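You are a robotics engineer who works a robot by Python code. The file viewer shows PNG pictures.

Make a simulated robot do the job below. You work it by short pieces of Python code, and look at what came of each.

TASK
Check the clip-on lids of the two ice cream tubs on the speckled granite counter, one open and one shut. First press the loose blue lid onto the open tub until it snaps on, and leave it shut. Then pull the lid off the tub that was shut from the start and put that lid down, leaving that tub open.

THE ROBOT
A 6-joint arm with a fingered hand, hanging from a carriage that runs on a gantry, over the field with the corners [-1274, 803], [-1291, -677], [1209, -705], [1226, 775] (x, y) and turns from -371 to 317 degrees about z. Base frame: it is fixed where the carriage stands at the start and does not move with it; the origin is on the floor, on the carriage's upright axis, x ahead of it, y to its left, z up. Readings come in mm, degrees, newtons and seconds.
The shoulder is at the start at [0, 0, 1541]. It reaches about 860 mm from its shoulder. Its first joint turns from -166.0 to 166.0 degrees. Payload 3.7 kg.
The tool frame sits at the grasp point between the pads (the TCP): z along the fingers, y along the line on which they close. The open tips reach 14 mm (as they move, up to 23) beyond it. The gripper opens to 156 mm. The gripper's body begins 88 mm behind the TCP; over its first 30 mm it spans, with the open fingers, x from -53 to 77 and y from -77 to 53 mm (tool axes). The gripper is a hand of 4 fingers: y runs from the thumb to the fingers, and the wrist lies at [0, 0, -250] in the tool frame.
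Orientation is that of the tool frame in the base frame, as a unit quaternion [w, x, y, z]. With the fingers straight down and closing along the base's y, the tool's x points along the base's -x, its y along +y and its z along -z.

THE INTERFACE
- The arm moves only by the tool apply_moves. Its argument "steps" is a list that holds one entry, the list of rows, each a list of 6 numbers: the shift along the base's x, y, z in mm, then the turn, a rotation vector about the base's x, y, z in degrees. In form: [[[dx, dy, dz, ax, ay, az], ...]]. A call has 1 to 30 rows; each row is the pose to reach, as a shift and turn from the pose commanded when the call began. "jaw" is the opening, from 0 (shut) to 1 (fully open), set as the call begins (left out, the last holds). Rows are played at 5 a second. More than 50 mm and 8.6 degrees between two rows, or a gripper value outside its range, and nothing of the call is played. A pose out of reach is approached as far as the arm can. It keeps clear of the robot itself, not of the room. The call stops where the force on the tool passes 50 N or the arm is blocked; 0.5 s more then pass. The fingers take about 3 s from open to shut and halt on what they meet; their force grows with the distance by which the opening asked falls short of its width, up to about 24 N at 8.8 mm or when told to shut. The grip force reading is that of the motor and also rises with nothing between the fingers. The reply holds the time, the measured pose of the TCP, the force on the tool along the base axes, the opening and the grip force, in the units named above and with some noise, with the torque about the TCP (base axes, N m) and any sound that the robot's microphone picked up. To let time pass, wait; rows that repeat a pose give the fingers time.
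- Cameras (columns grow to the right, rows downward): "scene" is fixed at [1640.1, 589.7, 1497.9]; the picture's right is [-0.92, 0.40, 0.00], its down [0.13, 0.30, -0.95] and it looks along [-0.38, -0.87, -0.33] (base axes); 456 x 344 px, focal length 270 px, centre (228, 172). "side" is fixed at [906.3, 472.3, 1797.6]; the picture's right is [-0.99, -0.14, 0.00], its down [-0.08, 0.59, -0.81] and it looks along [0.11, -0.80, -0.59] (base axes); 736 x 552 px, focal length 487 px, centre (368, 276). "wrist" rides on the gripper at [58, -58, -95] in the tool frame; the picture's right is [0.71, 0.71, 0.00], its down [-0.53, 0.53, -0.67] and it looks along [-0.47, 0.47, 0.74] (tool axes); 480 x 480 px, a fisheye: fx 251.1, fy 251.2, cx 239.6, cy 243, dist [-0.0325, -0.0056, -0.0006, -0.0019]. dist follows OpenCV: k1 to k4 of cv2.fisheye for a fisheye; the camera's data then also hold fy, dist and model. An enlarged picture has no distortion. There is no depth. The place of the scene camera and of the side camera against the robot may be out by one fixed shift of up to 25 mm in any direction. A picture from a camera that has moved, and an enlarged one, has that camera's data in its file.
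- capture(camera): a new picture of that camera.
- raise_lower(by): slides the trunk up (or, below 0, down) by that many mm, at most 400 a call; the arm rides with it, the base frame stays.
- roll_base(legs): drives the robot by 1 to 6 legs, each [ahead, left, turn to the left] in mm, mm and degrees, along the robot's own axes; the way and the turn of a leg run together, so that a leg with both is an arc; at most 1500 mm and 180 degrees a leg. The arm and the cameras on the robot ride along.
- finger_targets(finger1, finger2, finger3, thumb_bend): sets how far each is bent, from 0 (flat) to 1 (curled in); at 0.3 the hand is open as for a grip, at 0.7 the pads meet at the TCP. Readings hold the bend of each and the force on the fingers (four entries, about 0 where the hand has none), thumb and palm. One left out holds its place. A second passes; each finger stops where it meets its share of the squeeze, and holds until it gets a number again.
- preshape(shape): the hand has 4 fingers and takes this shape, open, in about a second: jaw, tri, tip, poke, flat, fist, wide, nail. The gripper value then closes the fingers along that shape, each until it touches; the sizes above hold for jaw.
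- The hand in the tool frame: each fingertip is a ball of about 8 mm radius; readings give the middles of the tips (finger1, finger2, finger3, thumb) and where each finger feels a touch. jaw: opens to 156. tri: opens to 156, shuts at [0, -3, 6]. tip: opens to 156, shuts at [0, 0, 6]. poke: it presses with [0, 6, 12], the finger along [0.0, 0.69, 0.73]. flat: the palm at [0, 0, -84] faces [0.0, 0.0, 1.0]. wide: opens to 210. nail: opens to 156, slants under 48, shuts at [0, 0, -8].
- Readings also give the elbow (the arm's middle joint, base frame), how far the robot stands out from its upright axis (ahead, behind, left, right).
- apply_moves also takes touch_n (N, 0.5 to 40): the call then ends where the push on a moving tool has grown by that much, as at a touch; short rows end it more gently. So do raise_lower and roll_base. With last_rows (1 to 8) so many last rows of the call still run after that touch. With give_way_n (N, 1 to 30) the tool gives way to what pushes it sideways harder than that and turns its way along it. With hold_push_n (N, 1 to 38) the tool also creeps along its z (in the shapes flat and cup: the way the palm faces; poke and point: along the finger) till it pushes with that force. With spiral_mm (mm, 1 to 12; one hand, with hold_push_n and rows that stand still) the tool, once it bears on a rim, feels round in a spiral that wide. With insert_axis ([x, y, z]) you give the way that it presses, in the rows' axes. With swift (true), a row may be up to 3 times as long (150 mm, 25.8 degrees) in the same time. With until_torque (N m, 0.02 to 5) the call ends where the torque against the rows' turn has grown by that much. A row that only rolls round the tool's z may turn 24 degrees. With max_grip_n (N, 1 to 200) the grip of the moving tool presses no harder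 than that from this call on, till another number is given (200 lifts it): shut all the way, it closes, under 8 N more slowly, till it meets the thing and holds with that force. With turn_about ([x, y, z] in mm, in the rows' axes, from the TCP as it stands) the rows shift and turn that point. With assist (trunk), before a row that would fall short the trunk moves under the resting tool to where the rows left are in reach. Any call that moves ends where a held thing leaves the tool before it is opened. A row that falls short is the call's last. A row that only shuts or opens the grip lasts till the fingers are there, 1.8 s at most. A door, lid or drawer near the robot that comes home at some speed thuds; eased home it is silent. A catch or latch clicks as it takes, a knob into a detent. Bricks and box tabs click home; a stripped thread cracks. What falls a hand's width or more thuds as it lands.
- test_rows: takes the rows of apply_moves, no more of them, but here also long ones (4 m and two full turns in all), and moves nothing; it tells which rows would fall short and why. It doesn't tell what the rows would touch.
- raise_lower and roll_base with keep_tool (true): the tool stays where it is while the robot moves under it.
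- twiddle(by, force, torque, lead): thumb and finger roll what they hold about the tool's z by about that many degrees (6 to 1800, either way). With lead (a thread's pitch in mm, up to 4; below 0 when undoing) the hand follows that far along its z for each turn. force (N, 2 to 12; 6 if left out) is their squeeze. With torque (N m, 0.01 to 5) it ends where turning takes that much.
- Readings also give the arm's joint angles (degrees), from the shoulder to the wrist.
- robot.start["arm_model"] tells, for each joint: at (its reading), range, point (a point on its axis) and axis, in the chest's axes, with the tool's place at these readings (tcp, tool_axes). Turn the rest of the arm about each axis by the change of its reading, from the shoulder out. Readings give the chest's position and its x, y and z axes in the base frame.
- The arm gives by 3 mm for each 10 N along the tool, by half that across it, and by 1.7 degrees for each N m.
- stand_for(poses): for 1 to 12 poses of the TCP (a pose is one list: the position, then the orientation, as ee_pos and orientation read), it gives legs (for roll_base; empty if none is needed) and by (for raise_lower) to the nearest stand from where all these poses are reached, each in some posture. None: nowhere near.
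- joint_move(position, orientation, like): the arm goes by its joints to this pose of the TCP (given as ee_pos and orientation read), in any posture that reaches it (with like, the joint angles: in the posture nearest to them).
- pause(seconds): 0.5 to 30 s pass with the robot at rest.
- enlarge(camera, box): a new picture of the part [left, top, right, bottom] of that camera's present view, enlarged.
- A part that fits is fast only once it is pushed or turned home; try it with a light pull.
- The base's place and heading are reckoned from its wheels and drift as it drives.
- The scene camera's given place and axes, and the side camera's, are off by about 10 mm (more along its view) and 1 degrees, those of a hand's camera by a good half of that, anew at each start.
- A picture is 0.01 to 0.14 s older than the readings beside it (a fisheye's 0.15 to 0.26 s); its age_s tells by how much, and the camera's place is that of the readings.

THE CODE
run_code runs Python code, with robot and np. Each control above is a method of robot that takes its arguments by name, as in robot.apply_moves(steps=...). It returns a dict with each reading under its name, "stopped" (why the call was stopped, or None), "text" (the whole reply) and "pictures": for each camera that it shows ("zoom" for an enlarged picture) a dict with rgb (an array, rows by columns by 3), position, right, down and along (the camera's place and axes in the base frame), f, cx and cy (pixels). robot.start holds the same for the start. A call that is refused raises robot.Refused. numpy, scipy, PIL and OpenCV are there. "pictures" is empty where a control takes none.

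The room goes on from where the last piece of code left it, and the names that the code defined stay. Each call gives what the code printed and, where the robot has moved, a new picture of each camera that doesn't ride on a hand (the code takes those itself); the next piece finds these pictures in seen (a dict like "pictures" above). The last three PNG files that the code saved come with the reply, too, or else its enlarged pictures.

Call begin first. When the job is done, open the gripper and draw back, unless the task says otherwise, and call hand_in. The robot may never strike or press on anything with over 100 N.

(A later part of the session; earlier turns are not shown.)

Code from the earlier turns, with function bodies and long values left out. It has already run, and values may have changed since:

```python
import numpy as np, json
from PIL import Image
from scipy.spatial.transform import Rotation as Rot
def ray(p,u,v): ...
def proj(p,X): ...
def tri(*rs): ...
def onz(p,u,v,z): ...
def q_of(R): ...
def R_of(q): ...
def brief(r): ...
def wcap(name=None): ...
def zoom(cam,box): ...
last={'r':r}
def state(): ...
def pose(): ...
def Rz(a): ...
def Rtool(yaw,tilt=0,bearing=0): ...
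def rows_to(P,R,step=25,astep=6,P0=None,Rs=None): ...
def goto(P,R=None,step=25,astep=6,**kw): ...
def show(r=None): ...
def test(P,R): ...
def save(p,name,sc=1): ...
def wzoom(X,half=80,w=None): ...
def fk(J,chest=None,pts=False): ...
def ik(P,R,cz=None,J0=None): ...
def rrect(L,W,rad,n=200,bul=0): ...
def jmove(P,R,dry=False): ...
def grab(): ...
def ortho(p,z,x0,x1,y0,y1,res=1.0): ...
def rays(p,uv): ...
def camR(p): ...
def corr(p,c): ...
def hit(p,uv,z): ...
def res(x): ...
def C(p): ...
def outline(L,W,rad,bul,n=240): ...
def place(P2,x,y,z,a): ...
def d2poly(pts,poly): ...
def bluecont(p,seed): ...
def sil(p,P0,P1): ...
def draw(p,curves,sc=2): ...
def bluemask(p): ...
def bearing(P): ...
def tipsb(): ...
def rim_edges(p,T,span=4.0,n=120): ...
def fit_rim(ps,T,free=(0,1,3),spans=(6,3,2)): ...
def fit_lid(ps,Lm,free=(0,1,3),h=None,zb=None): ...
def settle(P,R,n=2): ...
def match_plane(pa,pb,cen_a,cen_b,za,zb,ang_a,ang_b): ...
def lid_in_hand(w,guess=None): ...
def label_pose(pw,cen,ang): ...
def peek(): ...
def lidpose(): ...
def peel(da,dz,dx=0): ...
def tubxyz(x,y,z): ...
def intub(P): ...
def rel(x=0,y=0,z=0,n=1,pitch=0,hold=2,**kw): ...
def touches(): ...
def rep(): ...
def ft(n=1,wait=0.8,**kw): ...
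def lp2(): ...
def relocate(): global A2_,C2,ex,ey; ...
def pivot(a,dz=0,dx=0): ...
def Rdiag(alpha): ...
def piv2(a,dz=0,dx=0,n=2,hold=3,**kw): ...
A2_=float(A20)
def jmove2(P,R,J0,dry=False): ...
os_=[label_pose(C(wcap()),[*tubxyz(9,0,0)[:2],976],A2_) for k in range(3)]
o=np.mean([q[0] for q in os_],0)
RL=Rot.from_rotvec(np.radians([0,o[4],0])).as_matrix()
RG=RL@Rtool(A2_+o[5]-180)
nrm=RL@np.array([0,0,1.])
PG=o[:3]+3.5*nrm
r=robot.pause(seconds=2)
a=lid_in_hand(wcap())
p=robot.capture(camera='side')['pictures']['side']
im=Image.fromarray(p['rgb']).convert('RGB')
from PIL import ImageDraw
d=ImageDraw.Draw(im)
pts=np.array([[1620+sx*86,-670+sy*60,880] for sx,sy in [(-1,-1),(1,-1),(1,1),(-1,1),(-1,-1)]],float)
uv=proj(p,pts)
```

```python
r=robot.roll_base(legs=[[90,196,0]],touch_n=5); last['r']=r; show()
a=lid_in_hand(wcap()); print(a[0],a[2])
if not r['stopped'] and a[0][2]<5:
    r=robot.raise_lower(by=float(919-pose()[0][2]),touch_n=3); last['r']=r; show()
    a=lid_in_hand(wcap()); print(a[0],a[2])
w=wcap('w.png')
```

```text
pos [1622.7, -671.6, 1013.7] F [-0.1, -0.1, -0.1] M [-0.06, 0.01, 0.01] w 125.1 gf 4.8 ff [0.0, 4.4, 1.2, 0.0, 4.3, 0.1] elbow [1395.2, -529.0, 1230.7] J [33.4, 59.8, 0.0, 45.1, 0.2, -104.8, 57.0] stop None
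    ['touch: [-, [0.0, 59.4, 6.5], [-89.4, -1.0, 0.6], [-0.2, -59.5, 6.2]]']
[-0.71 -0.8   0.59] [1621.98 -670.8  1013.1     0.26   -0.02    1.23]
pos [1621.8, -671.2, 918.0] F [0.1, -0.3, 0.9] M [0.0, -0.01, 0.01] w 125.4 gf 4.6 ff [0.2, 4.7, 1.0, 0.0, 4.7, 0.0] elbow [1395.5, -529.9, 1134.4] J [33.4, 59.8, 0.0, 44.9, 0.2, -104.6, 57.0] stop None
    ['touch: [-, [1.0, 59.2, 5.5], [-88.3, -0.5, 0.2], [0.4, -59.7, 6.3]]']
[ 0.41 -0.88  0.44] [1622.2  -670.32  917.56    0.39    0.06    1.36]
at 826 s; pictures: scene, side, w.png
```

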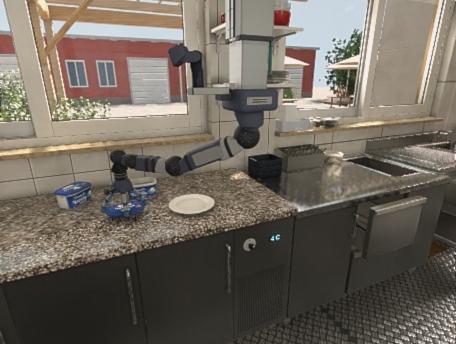

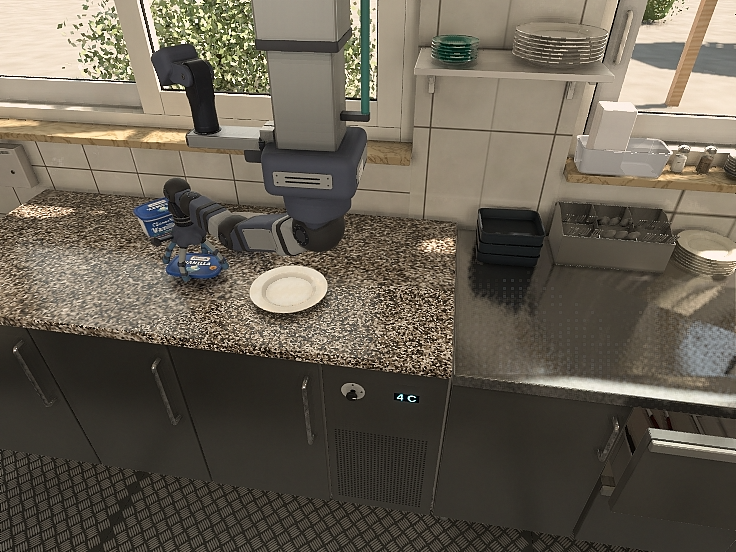

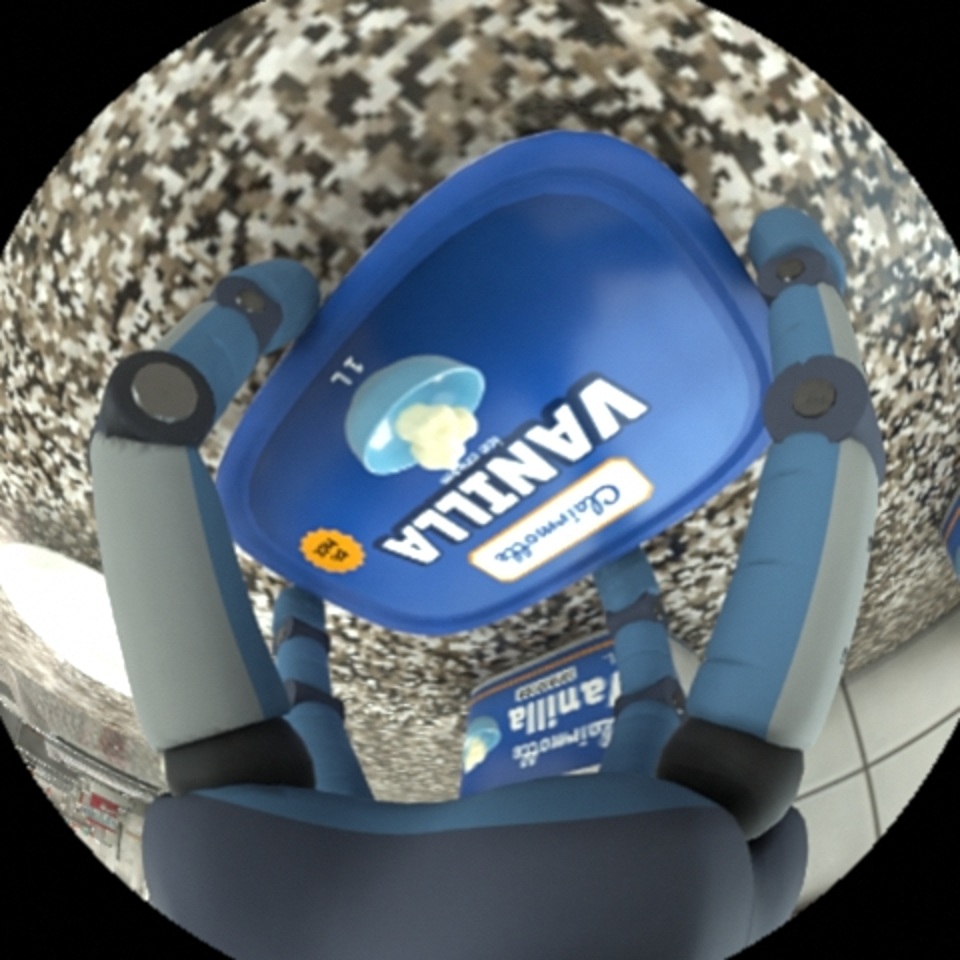

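```python
r=rel(z=-18,n=5,hold=1,touch_n=2); show()
if not r['stopped']:
    r=rel(z=-10,n=10,hold=1,touch_n=1.5); show()
r=robot.pause(seconds=0.5); last['r']=r; print(r['mean force'],r['ee_pos'])
a=lid_in_hand(wcap()); print(a[0],a[2])
if pose()[0][2]<897:
    r=rel(hold=5,jaw=0.82); show(); print(r.get('heard'))
    r=rel(hold=5,jaw=1.0); show(); print(r.get('heard'))
    r=robot.raise_lower(by=40,touch_n=3); last['r']=r; show()
    print(label_pose(C(wcap()),[1622,-670,890],2))
w=wcap('w.png')
```

```text
pos [1621.0, -671.2, 900.4] F [0.2, 0.1, 0.5] M [0.0, 0.01, 0.0] w 125.4 gf 5.1 ff [0.2, 4.6, 0.9, 0.1, 4.5, 0.0] elbow [1396.1, -525.6, 1133.7] J [33.4, 59.2, 0.0, 42.4, 0.2, -101.4, 57.0] stop None
    ['touch: [-, [0.4, 60.2, 5.6], [-89.4, 0.5, 0.7], [-0.4, -60.2, 5.4]]', "joints allow a turn about the tool's z of: [110.0, -230.0]"]
pos [1621.1, -670.9, 895.0] F [-0.3, 0.2, 0.4] M [0.02, 0.0, -0.02] w 125.4 gf 4.9 ff [0.2, 4.9, 0.9, 0.0, 4.9, 0.1] elbow [1395.8, -530.8, 1133.9] J [33.4, 59.0, 0.0, 41.5, 0.3, -100.3, 56.8] stop stopped in row 8: the force on the tool changed by as much as was asked; the commanded pose now lies on the row's line, as far along as the tool got
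    ['touch: [-, [0.2, 60.6, 6.9], [-88.8, 0.1, -0.3], [-0.1, -61.6, 7.1]]', "joints allow a turn about the tool's z of: [110.0, -230.0]", "stopped in row 8: the force on the tool changed by as much as was asked; the commanded pose now lies on the row's line, as far along as the tool got"]
[0.23, 0.53, 0.54] [1621.1, -670.9, 895.0]
[ 0.79 -0.79  1.28] [1621.88 -670.1   893.72    0.37   -0.02    1.32]
pos [1621.1, -670.9, 894.9] F [-0.5, -0.2, 0.3] M [0.03, 0.03, -0.02] w 128.4 gf 0.0 ff [0.2, 0.5, 0.4, 0.0, 0.7, 0.1] elbow [1395.8, -530.8, 1133.9] J [33.4, 59.0, 0.0, 41.5, 0.3, -100.3, 56.8] stop None
    ['mean force: [-0.03, 0.04, 0.05]', 'touch: [-, [0.6, 59.7, 5.7], [-88.4, -0.1, 0.1], [-1.1, -62.6, 8.5]]', "joints allow a turn about the tool's z of: [110.0, -230.0]"]
None
pos [1621.1, -670.9, 894.9] F [-0.1, -0.2, 0.0] M [0.02, -0.04, 0.0] w 155.3 gf 0.1 ff [0.0, 0.0, 0.0, 0.1, 0.0, 0.1] elbow [1395.8, -530.8, 1133.9] J [33.4, 59.0, 0.0, 41.5, 0.2, -100.3, 56.9] stop None
    ['mean force: [-0.2, -0.03, 0.42]', "joints allow a turn about the tool's z of: [110.0, -230.0]"]
None
pos [1620.7, -672.2, 935.1] F [-0.1, 0.2, -0.4] M [-0.02, -0.03, 0.04] w 155.3 gf 0.0 ff [0.0, 0.0, 0.0, 0.1, 0.0, 0.0] elbow [1397.4, -525.1, 1172.7] J [33.4, 58.9, 0.0, 41.6, 0.2, -100.4, 56.9] stop None
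(array([1623.16, -670.51,  889.37,    0.11,    0.03,   -0.18]), 114, 0.05779621118196587)
at 837 s; pictures: scene, side, w.png
```

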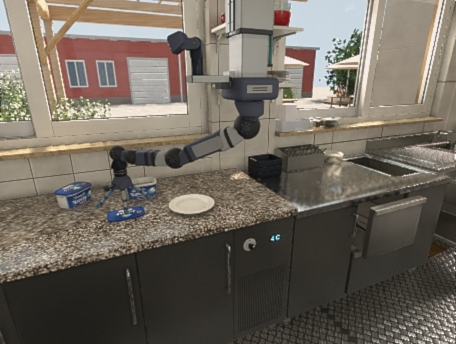

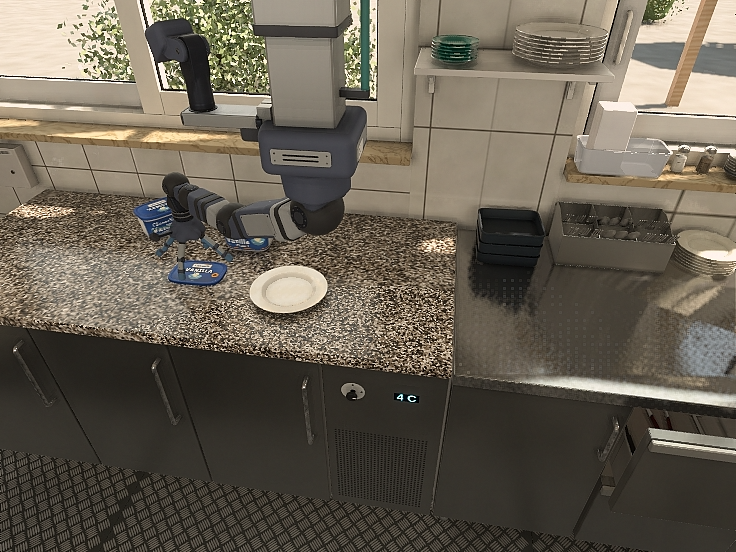

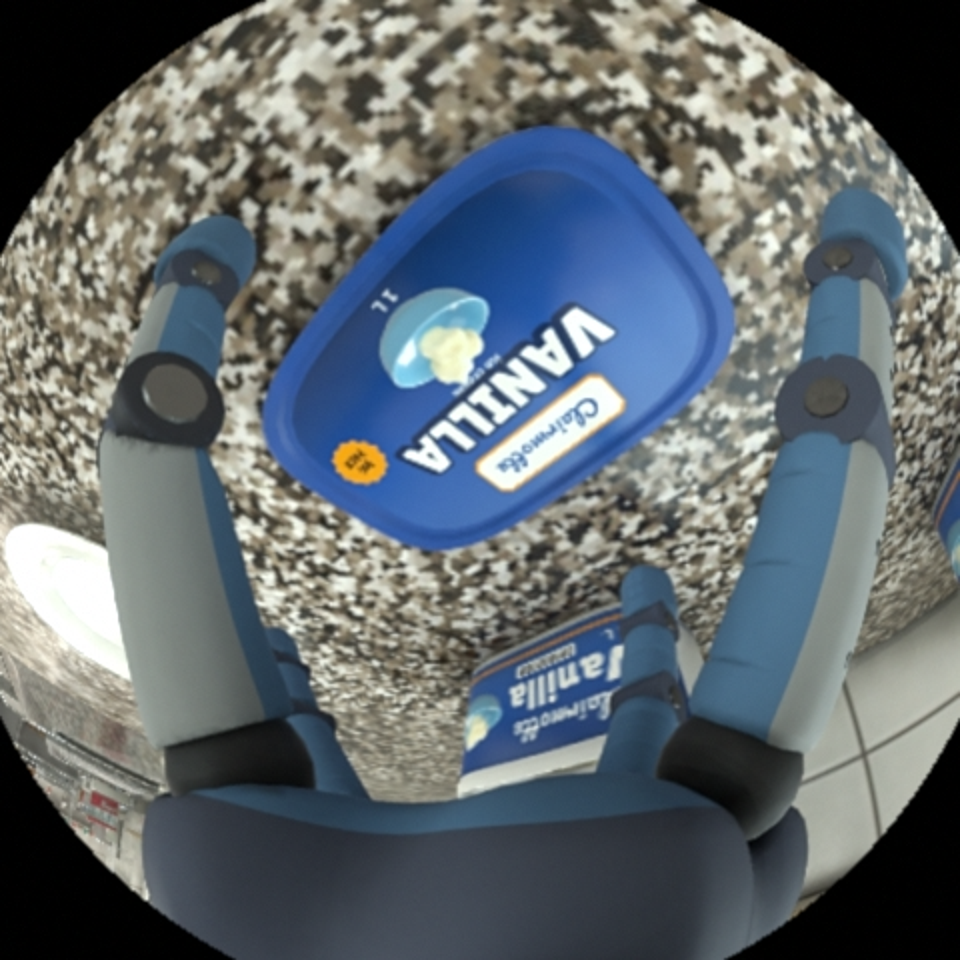

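```python
r=robot.raise_lower(by=240); last['r']=r; show()
w=wcap('w.png')
r=robot.roll_base(legs=[[-450,200,0]]); last['r']=r; show()
p1=robot.capture(camera='side')['pictures']['side']['rgb']; p0=robot.start['pictures']['side']['rgb']
box=(90,170,350,330)
A=Image.fromarray(p0).crop(box).resize((1040,640),Image.BICUBIC);B=Image.fromarray(p1).crop(box).resize((1040,640),Image.BICUBIC)
im=Image.new('RGB',(1040,1280));im.paste(A,(0,0));im.paste(B,(0,640));im.save('cmp.png')
save(zoom('side',[120,180,300,315]),'z2.png',1.3)
save(zoom('scene',[45,155,175,235]),'z1.png',2)
```

```text
pos [1620.4, -671.2, 1174.6] F [-1.3, -0.1, 0.1] M [0.01, -0.05, 0.0] w 155.3 gf 0.0 ff [0.1, 0.0, 0.0, 0.0, 0.1, 0.0] elbow [1395.8, -526.9, 1410.1] J [33.4, 58.8, 0.0, 41.9, 0.3, -100.6, 56.9] stop None
pos [1164.4, -480.3, 1174.5] F [0.1, -0.8, -0.9] M [0.0, 0.03, -0.02] w 155.3 gf 0.0 ff [0.1, 0.0, 0.1, 0.1, 0.0, 0.0] elbow [939.8, -335.2, 1412.0] J [33.4, 58.9, 0.0, 41.8, 0.3, -100.5, 56.9] stop None
at 843 s; pictures: scene, side, cmp.png, z2.png, z1.png
```

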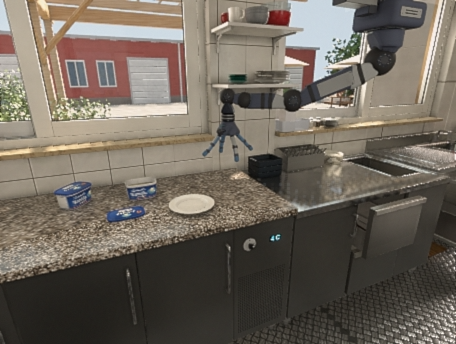

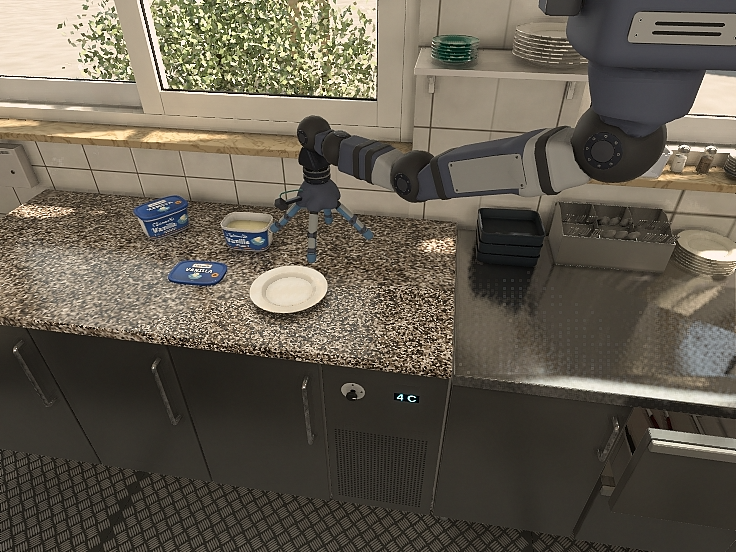

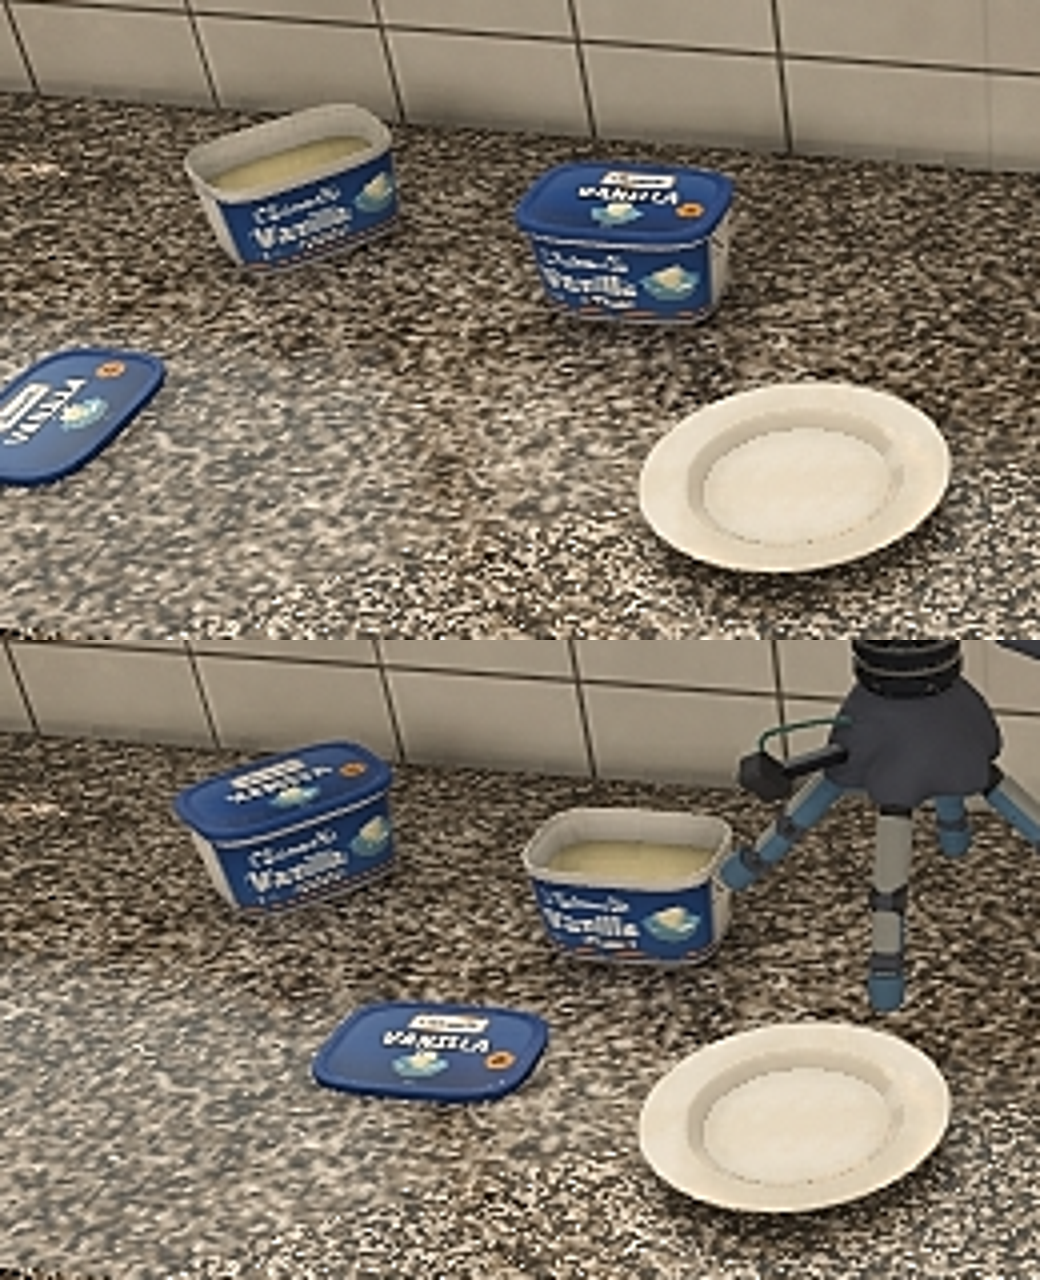

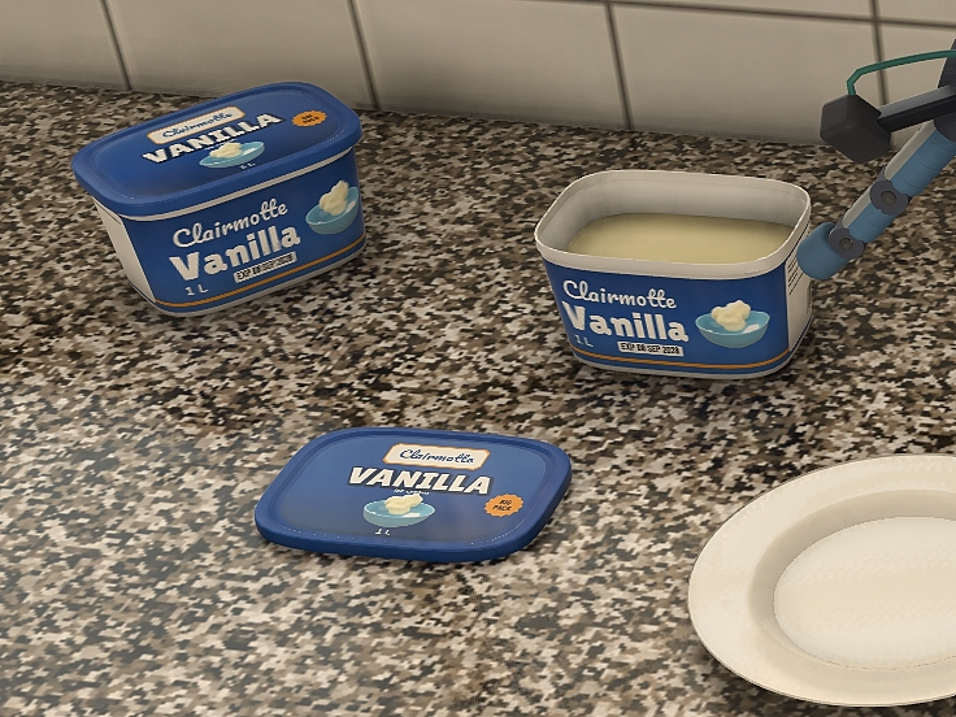

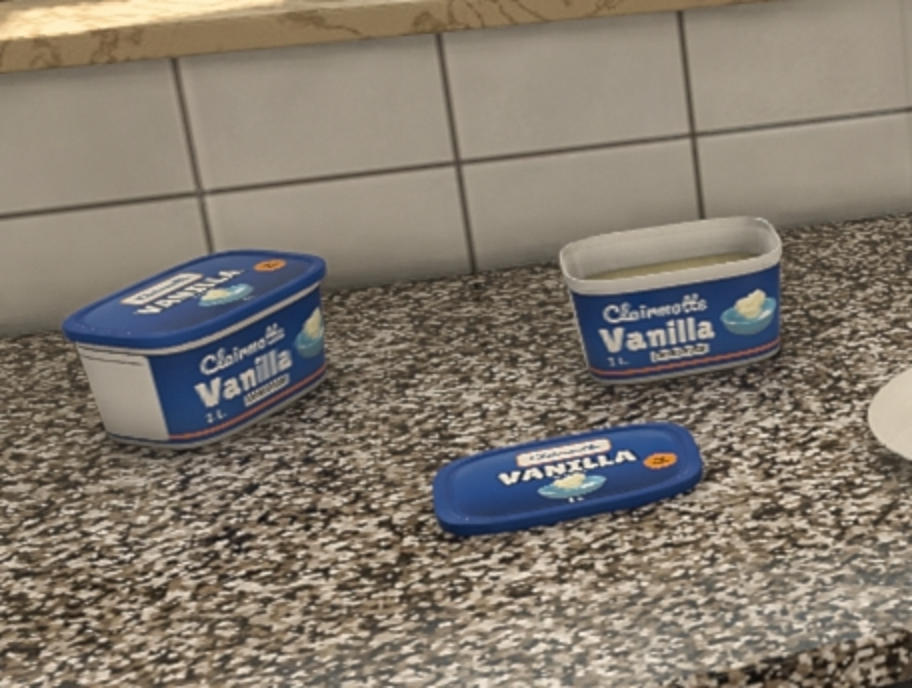

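Request:
hand_in()

```text
Handed in.
```

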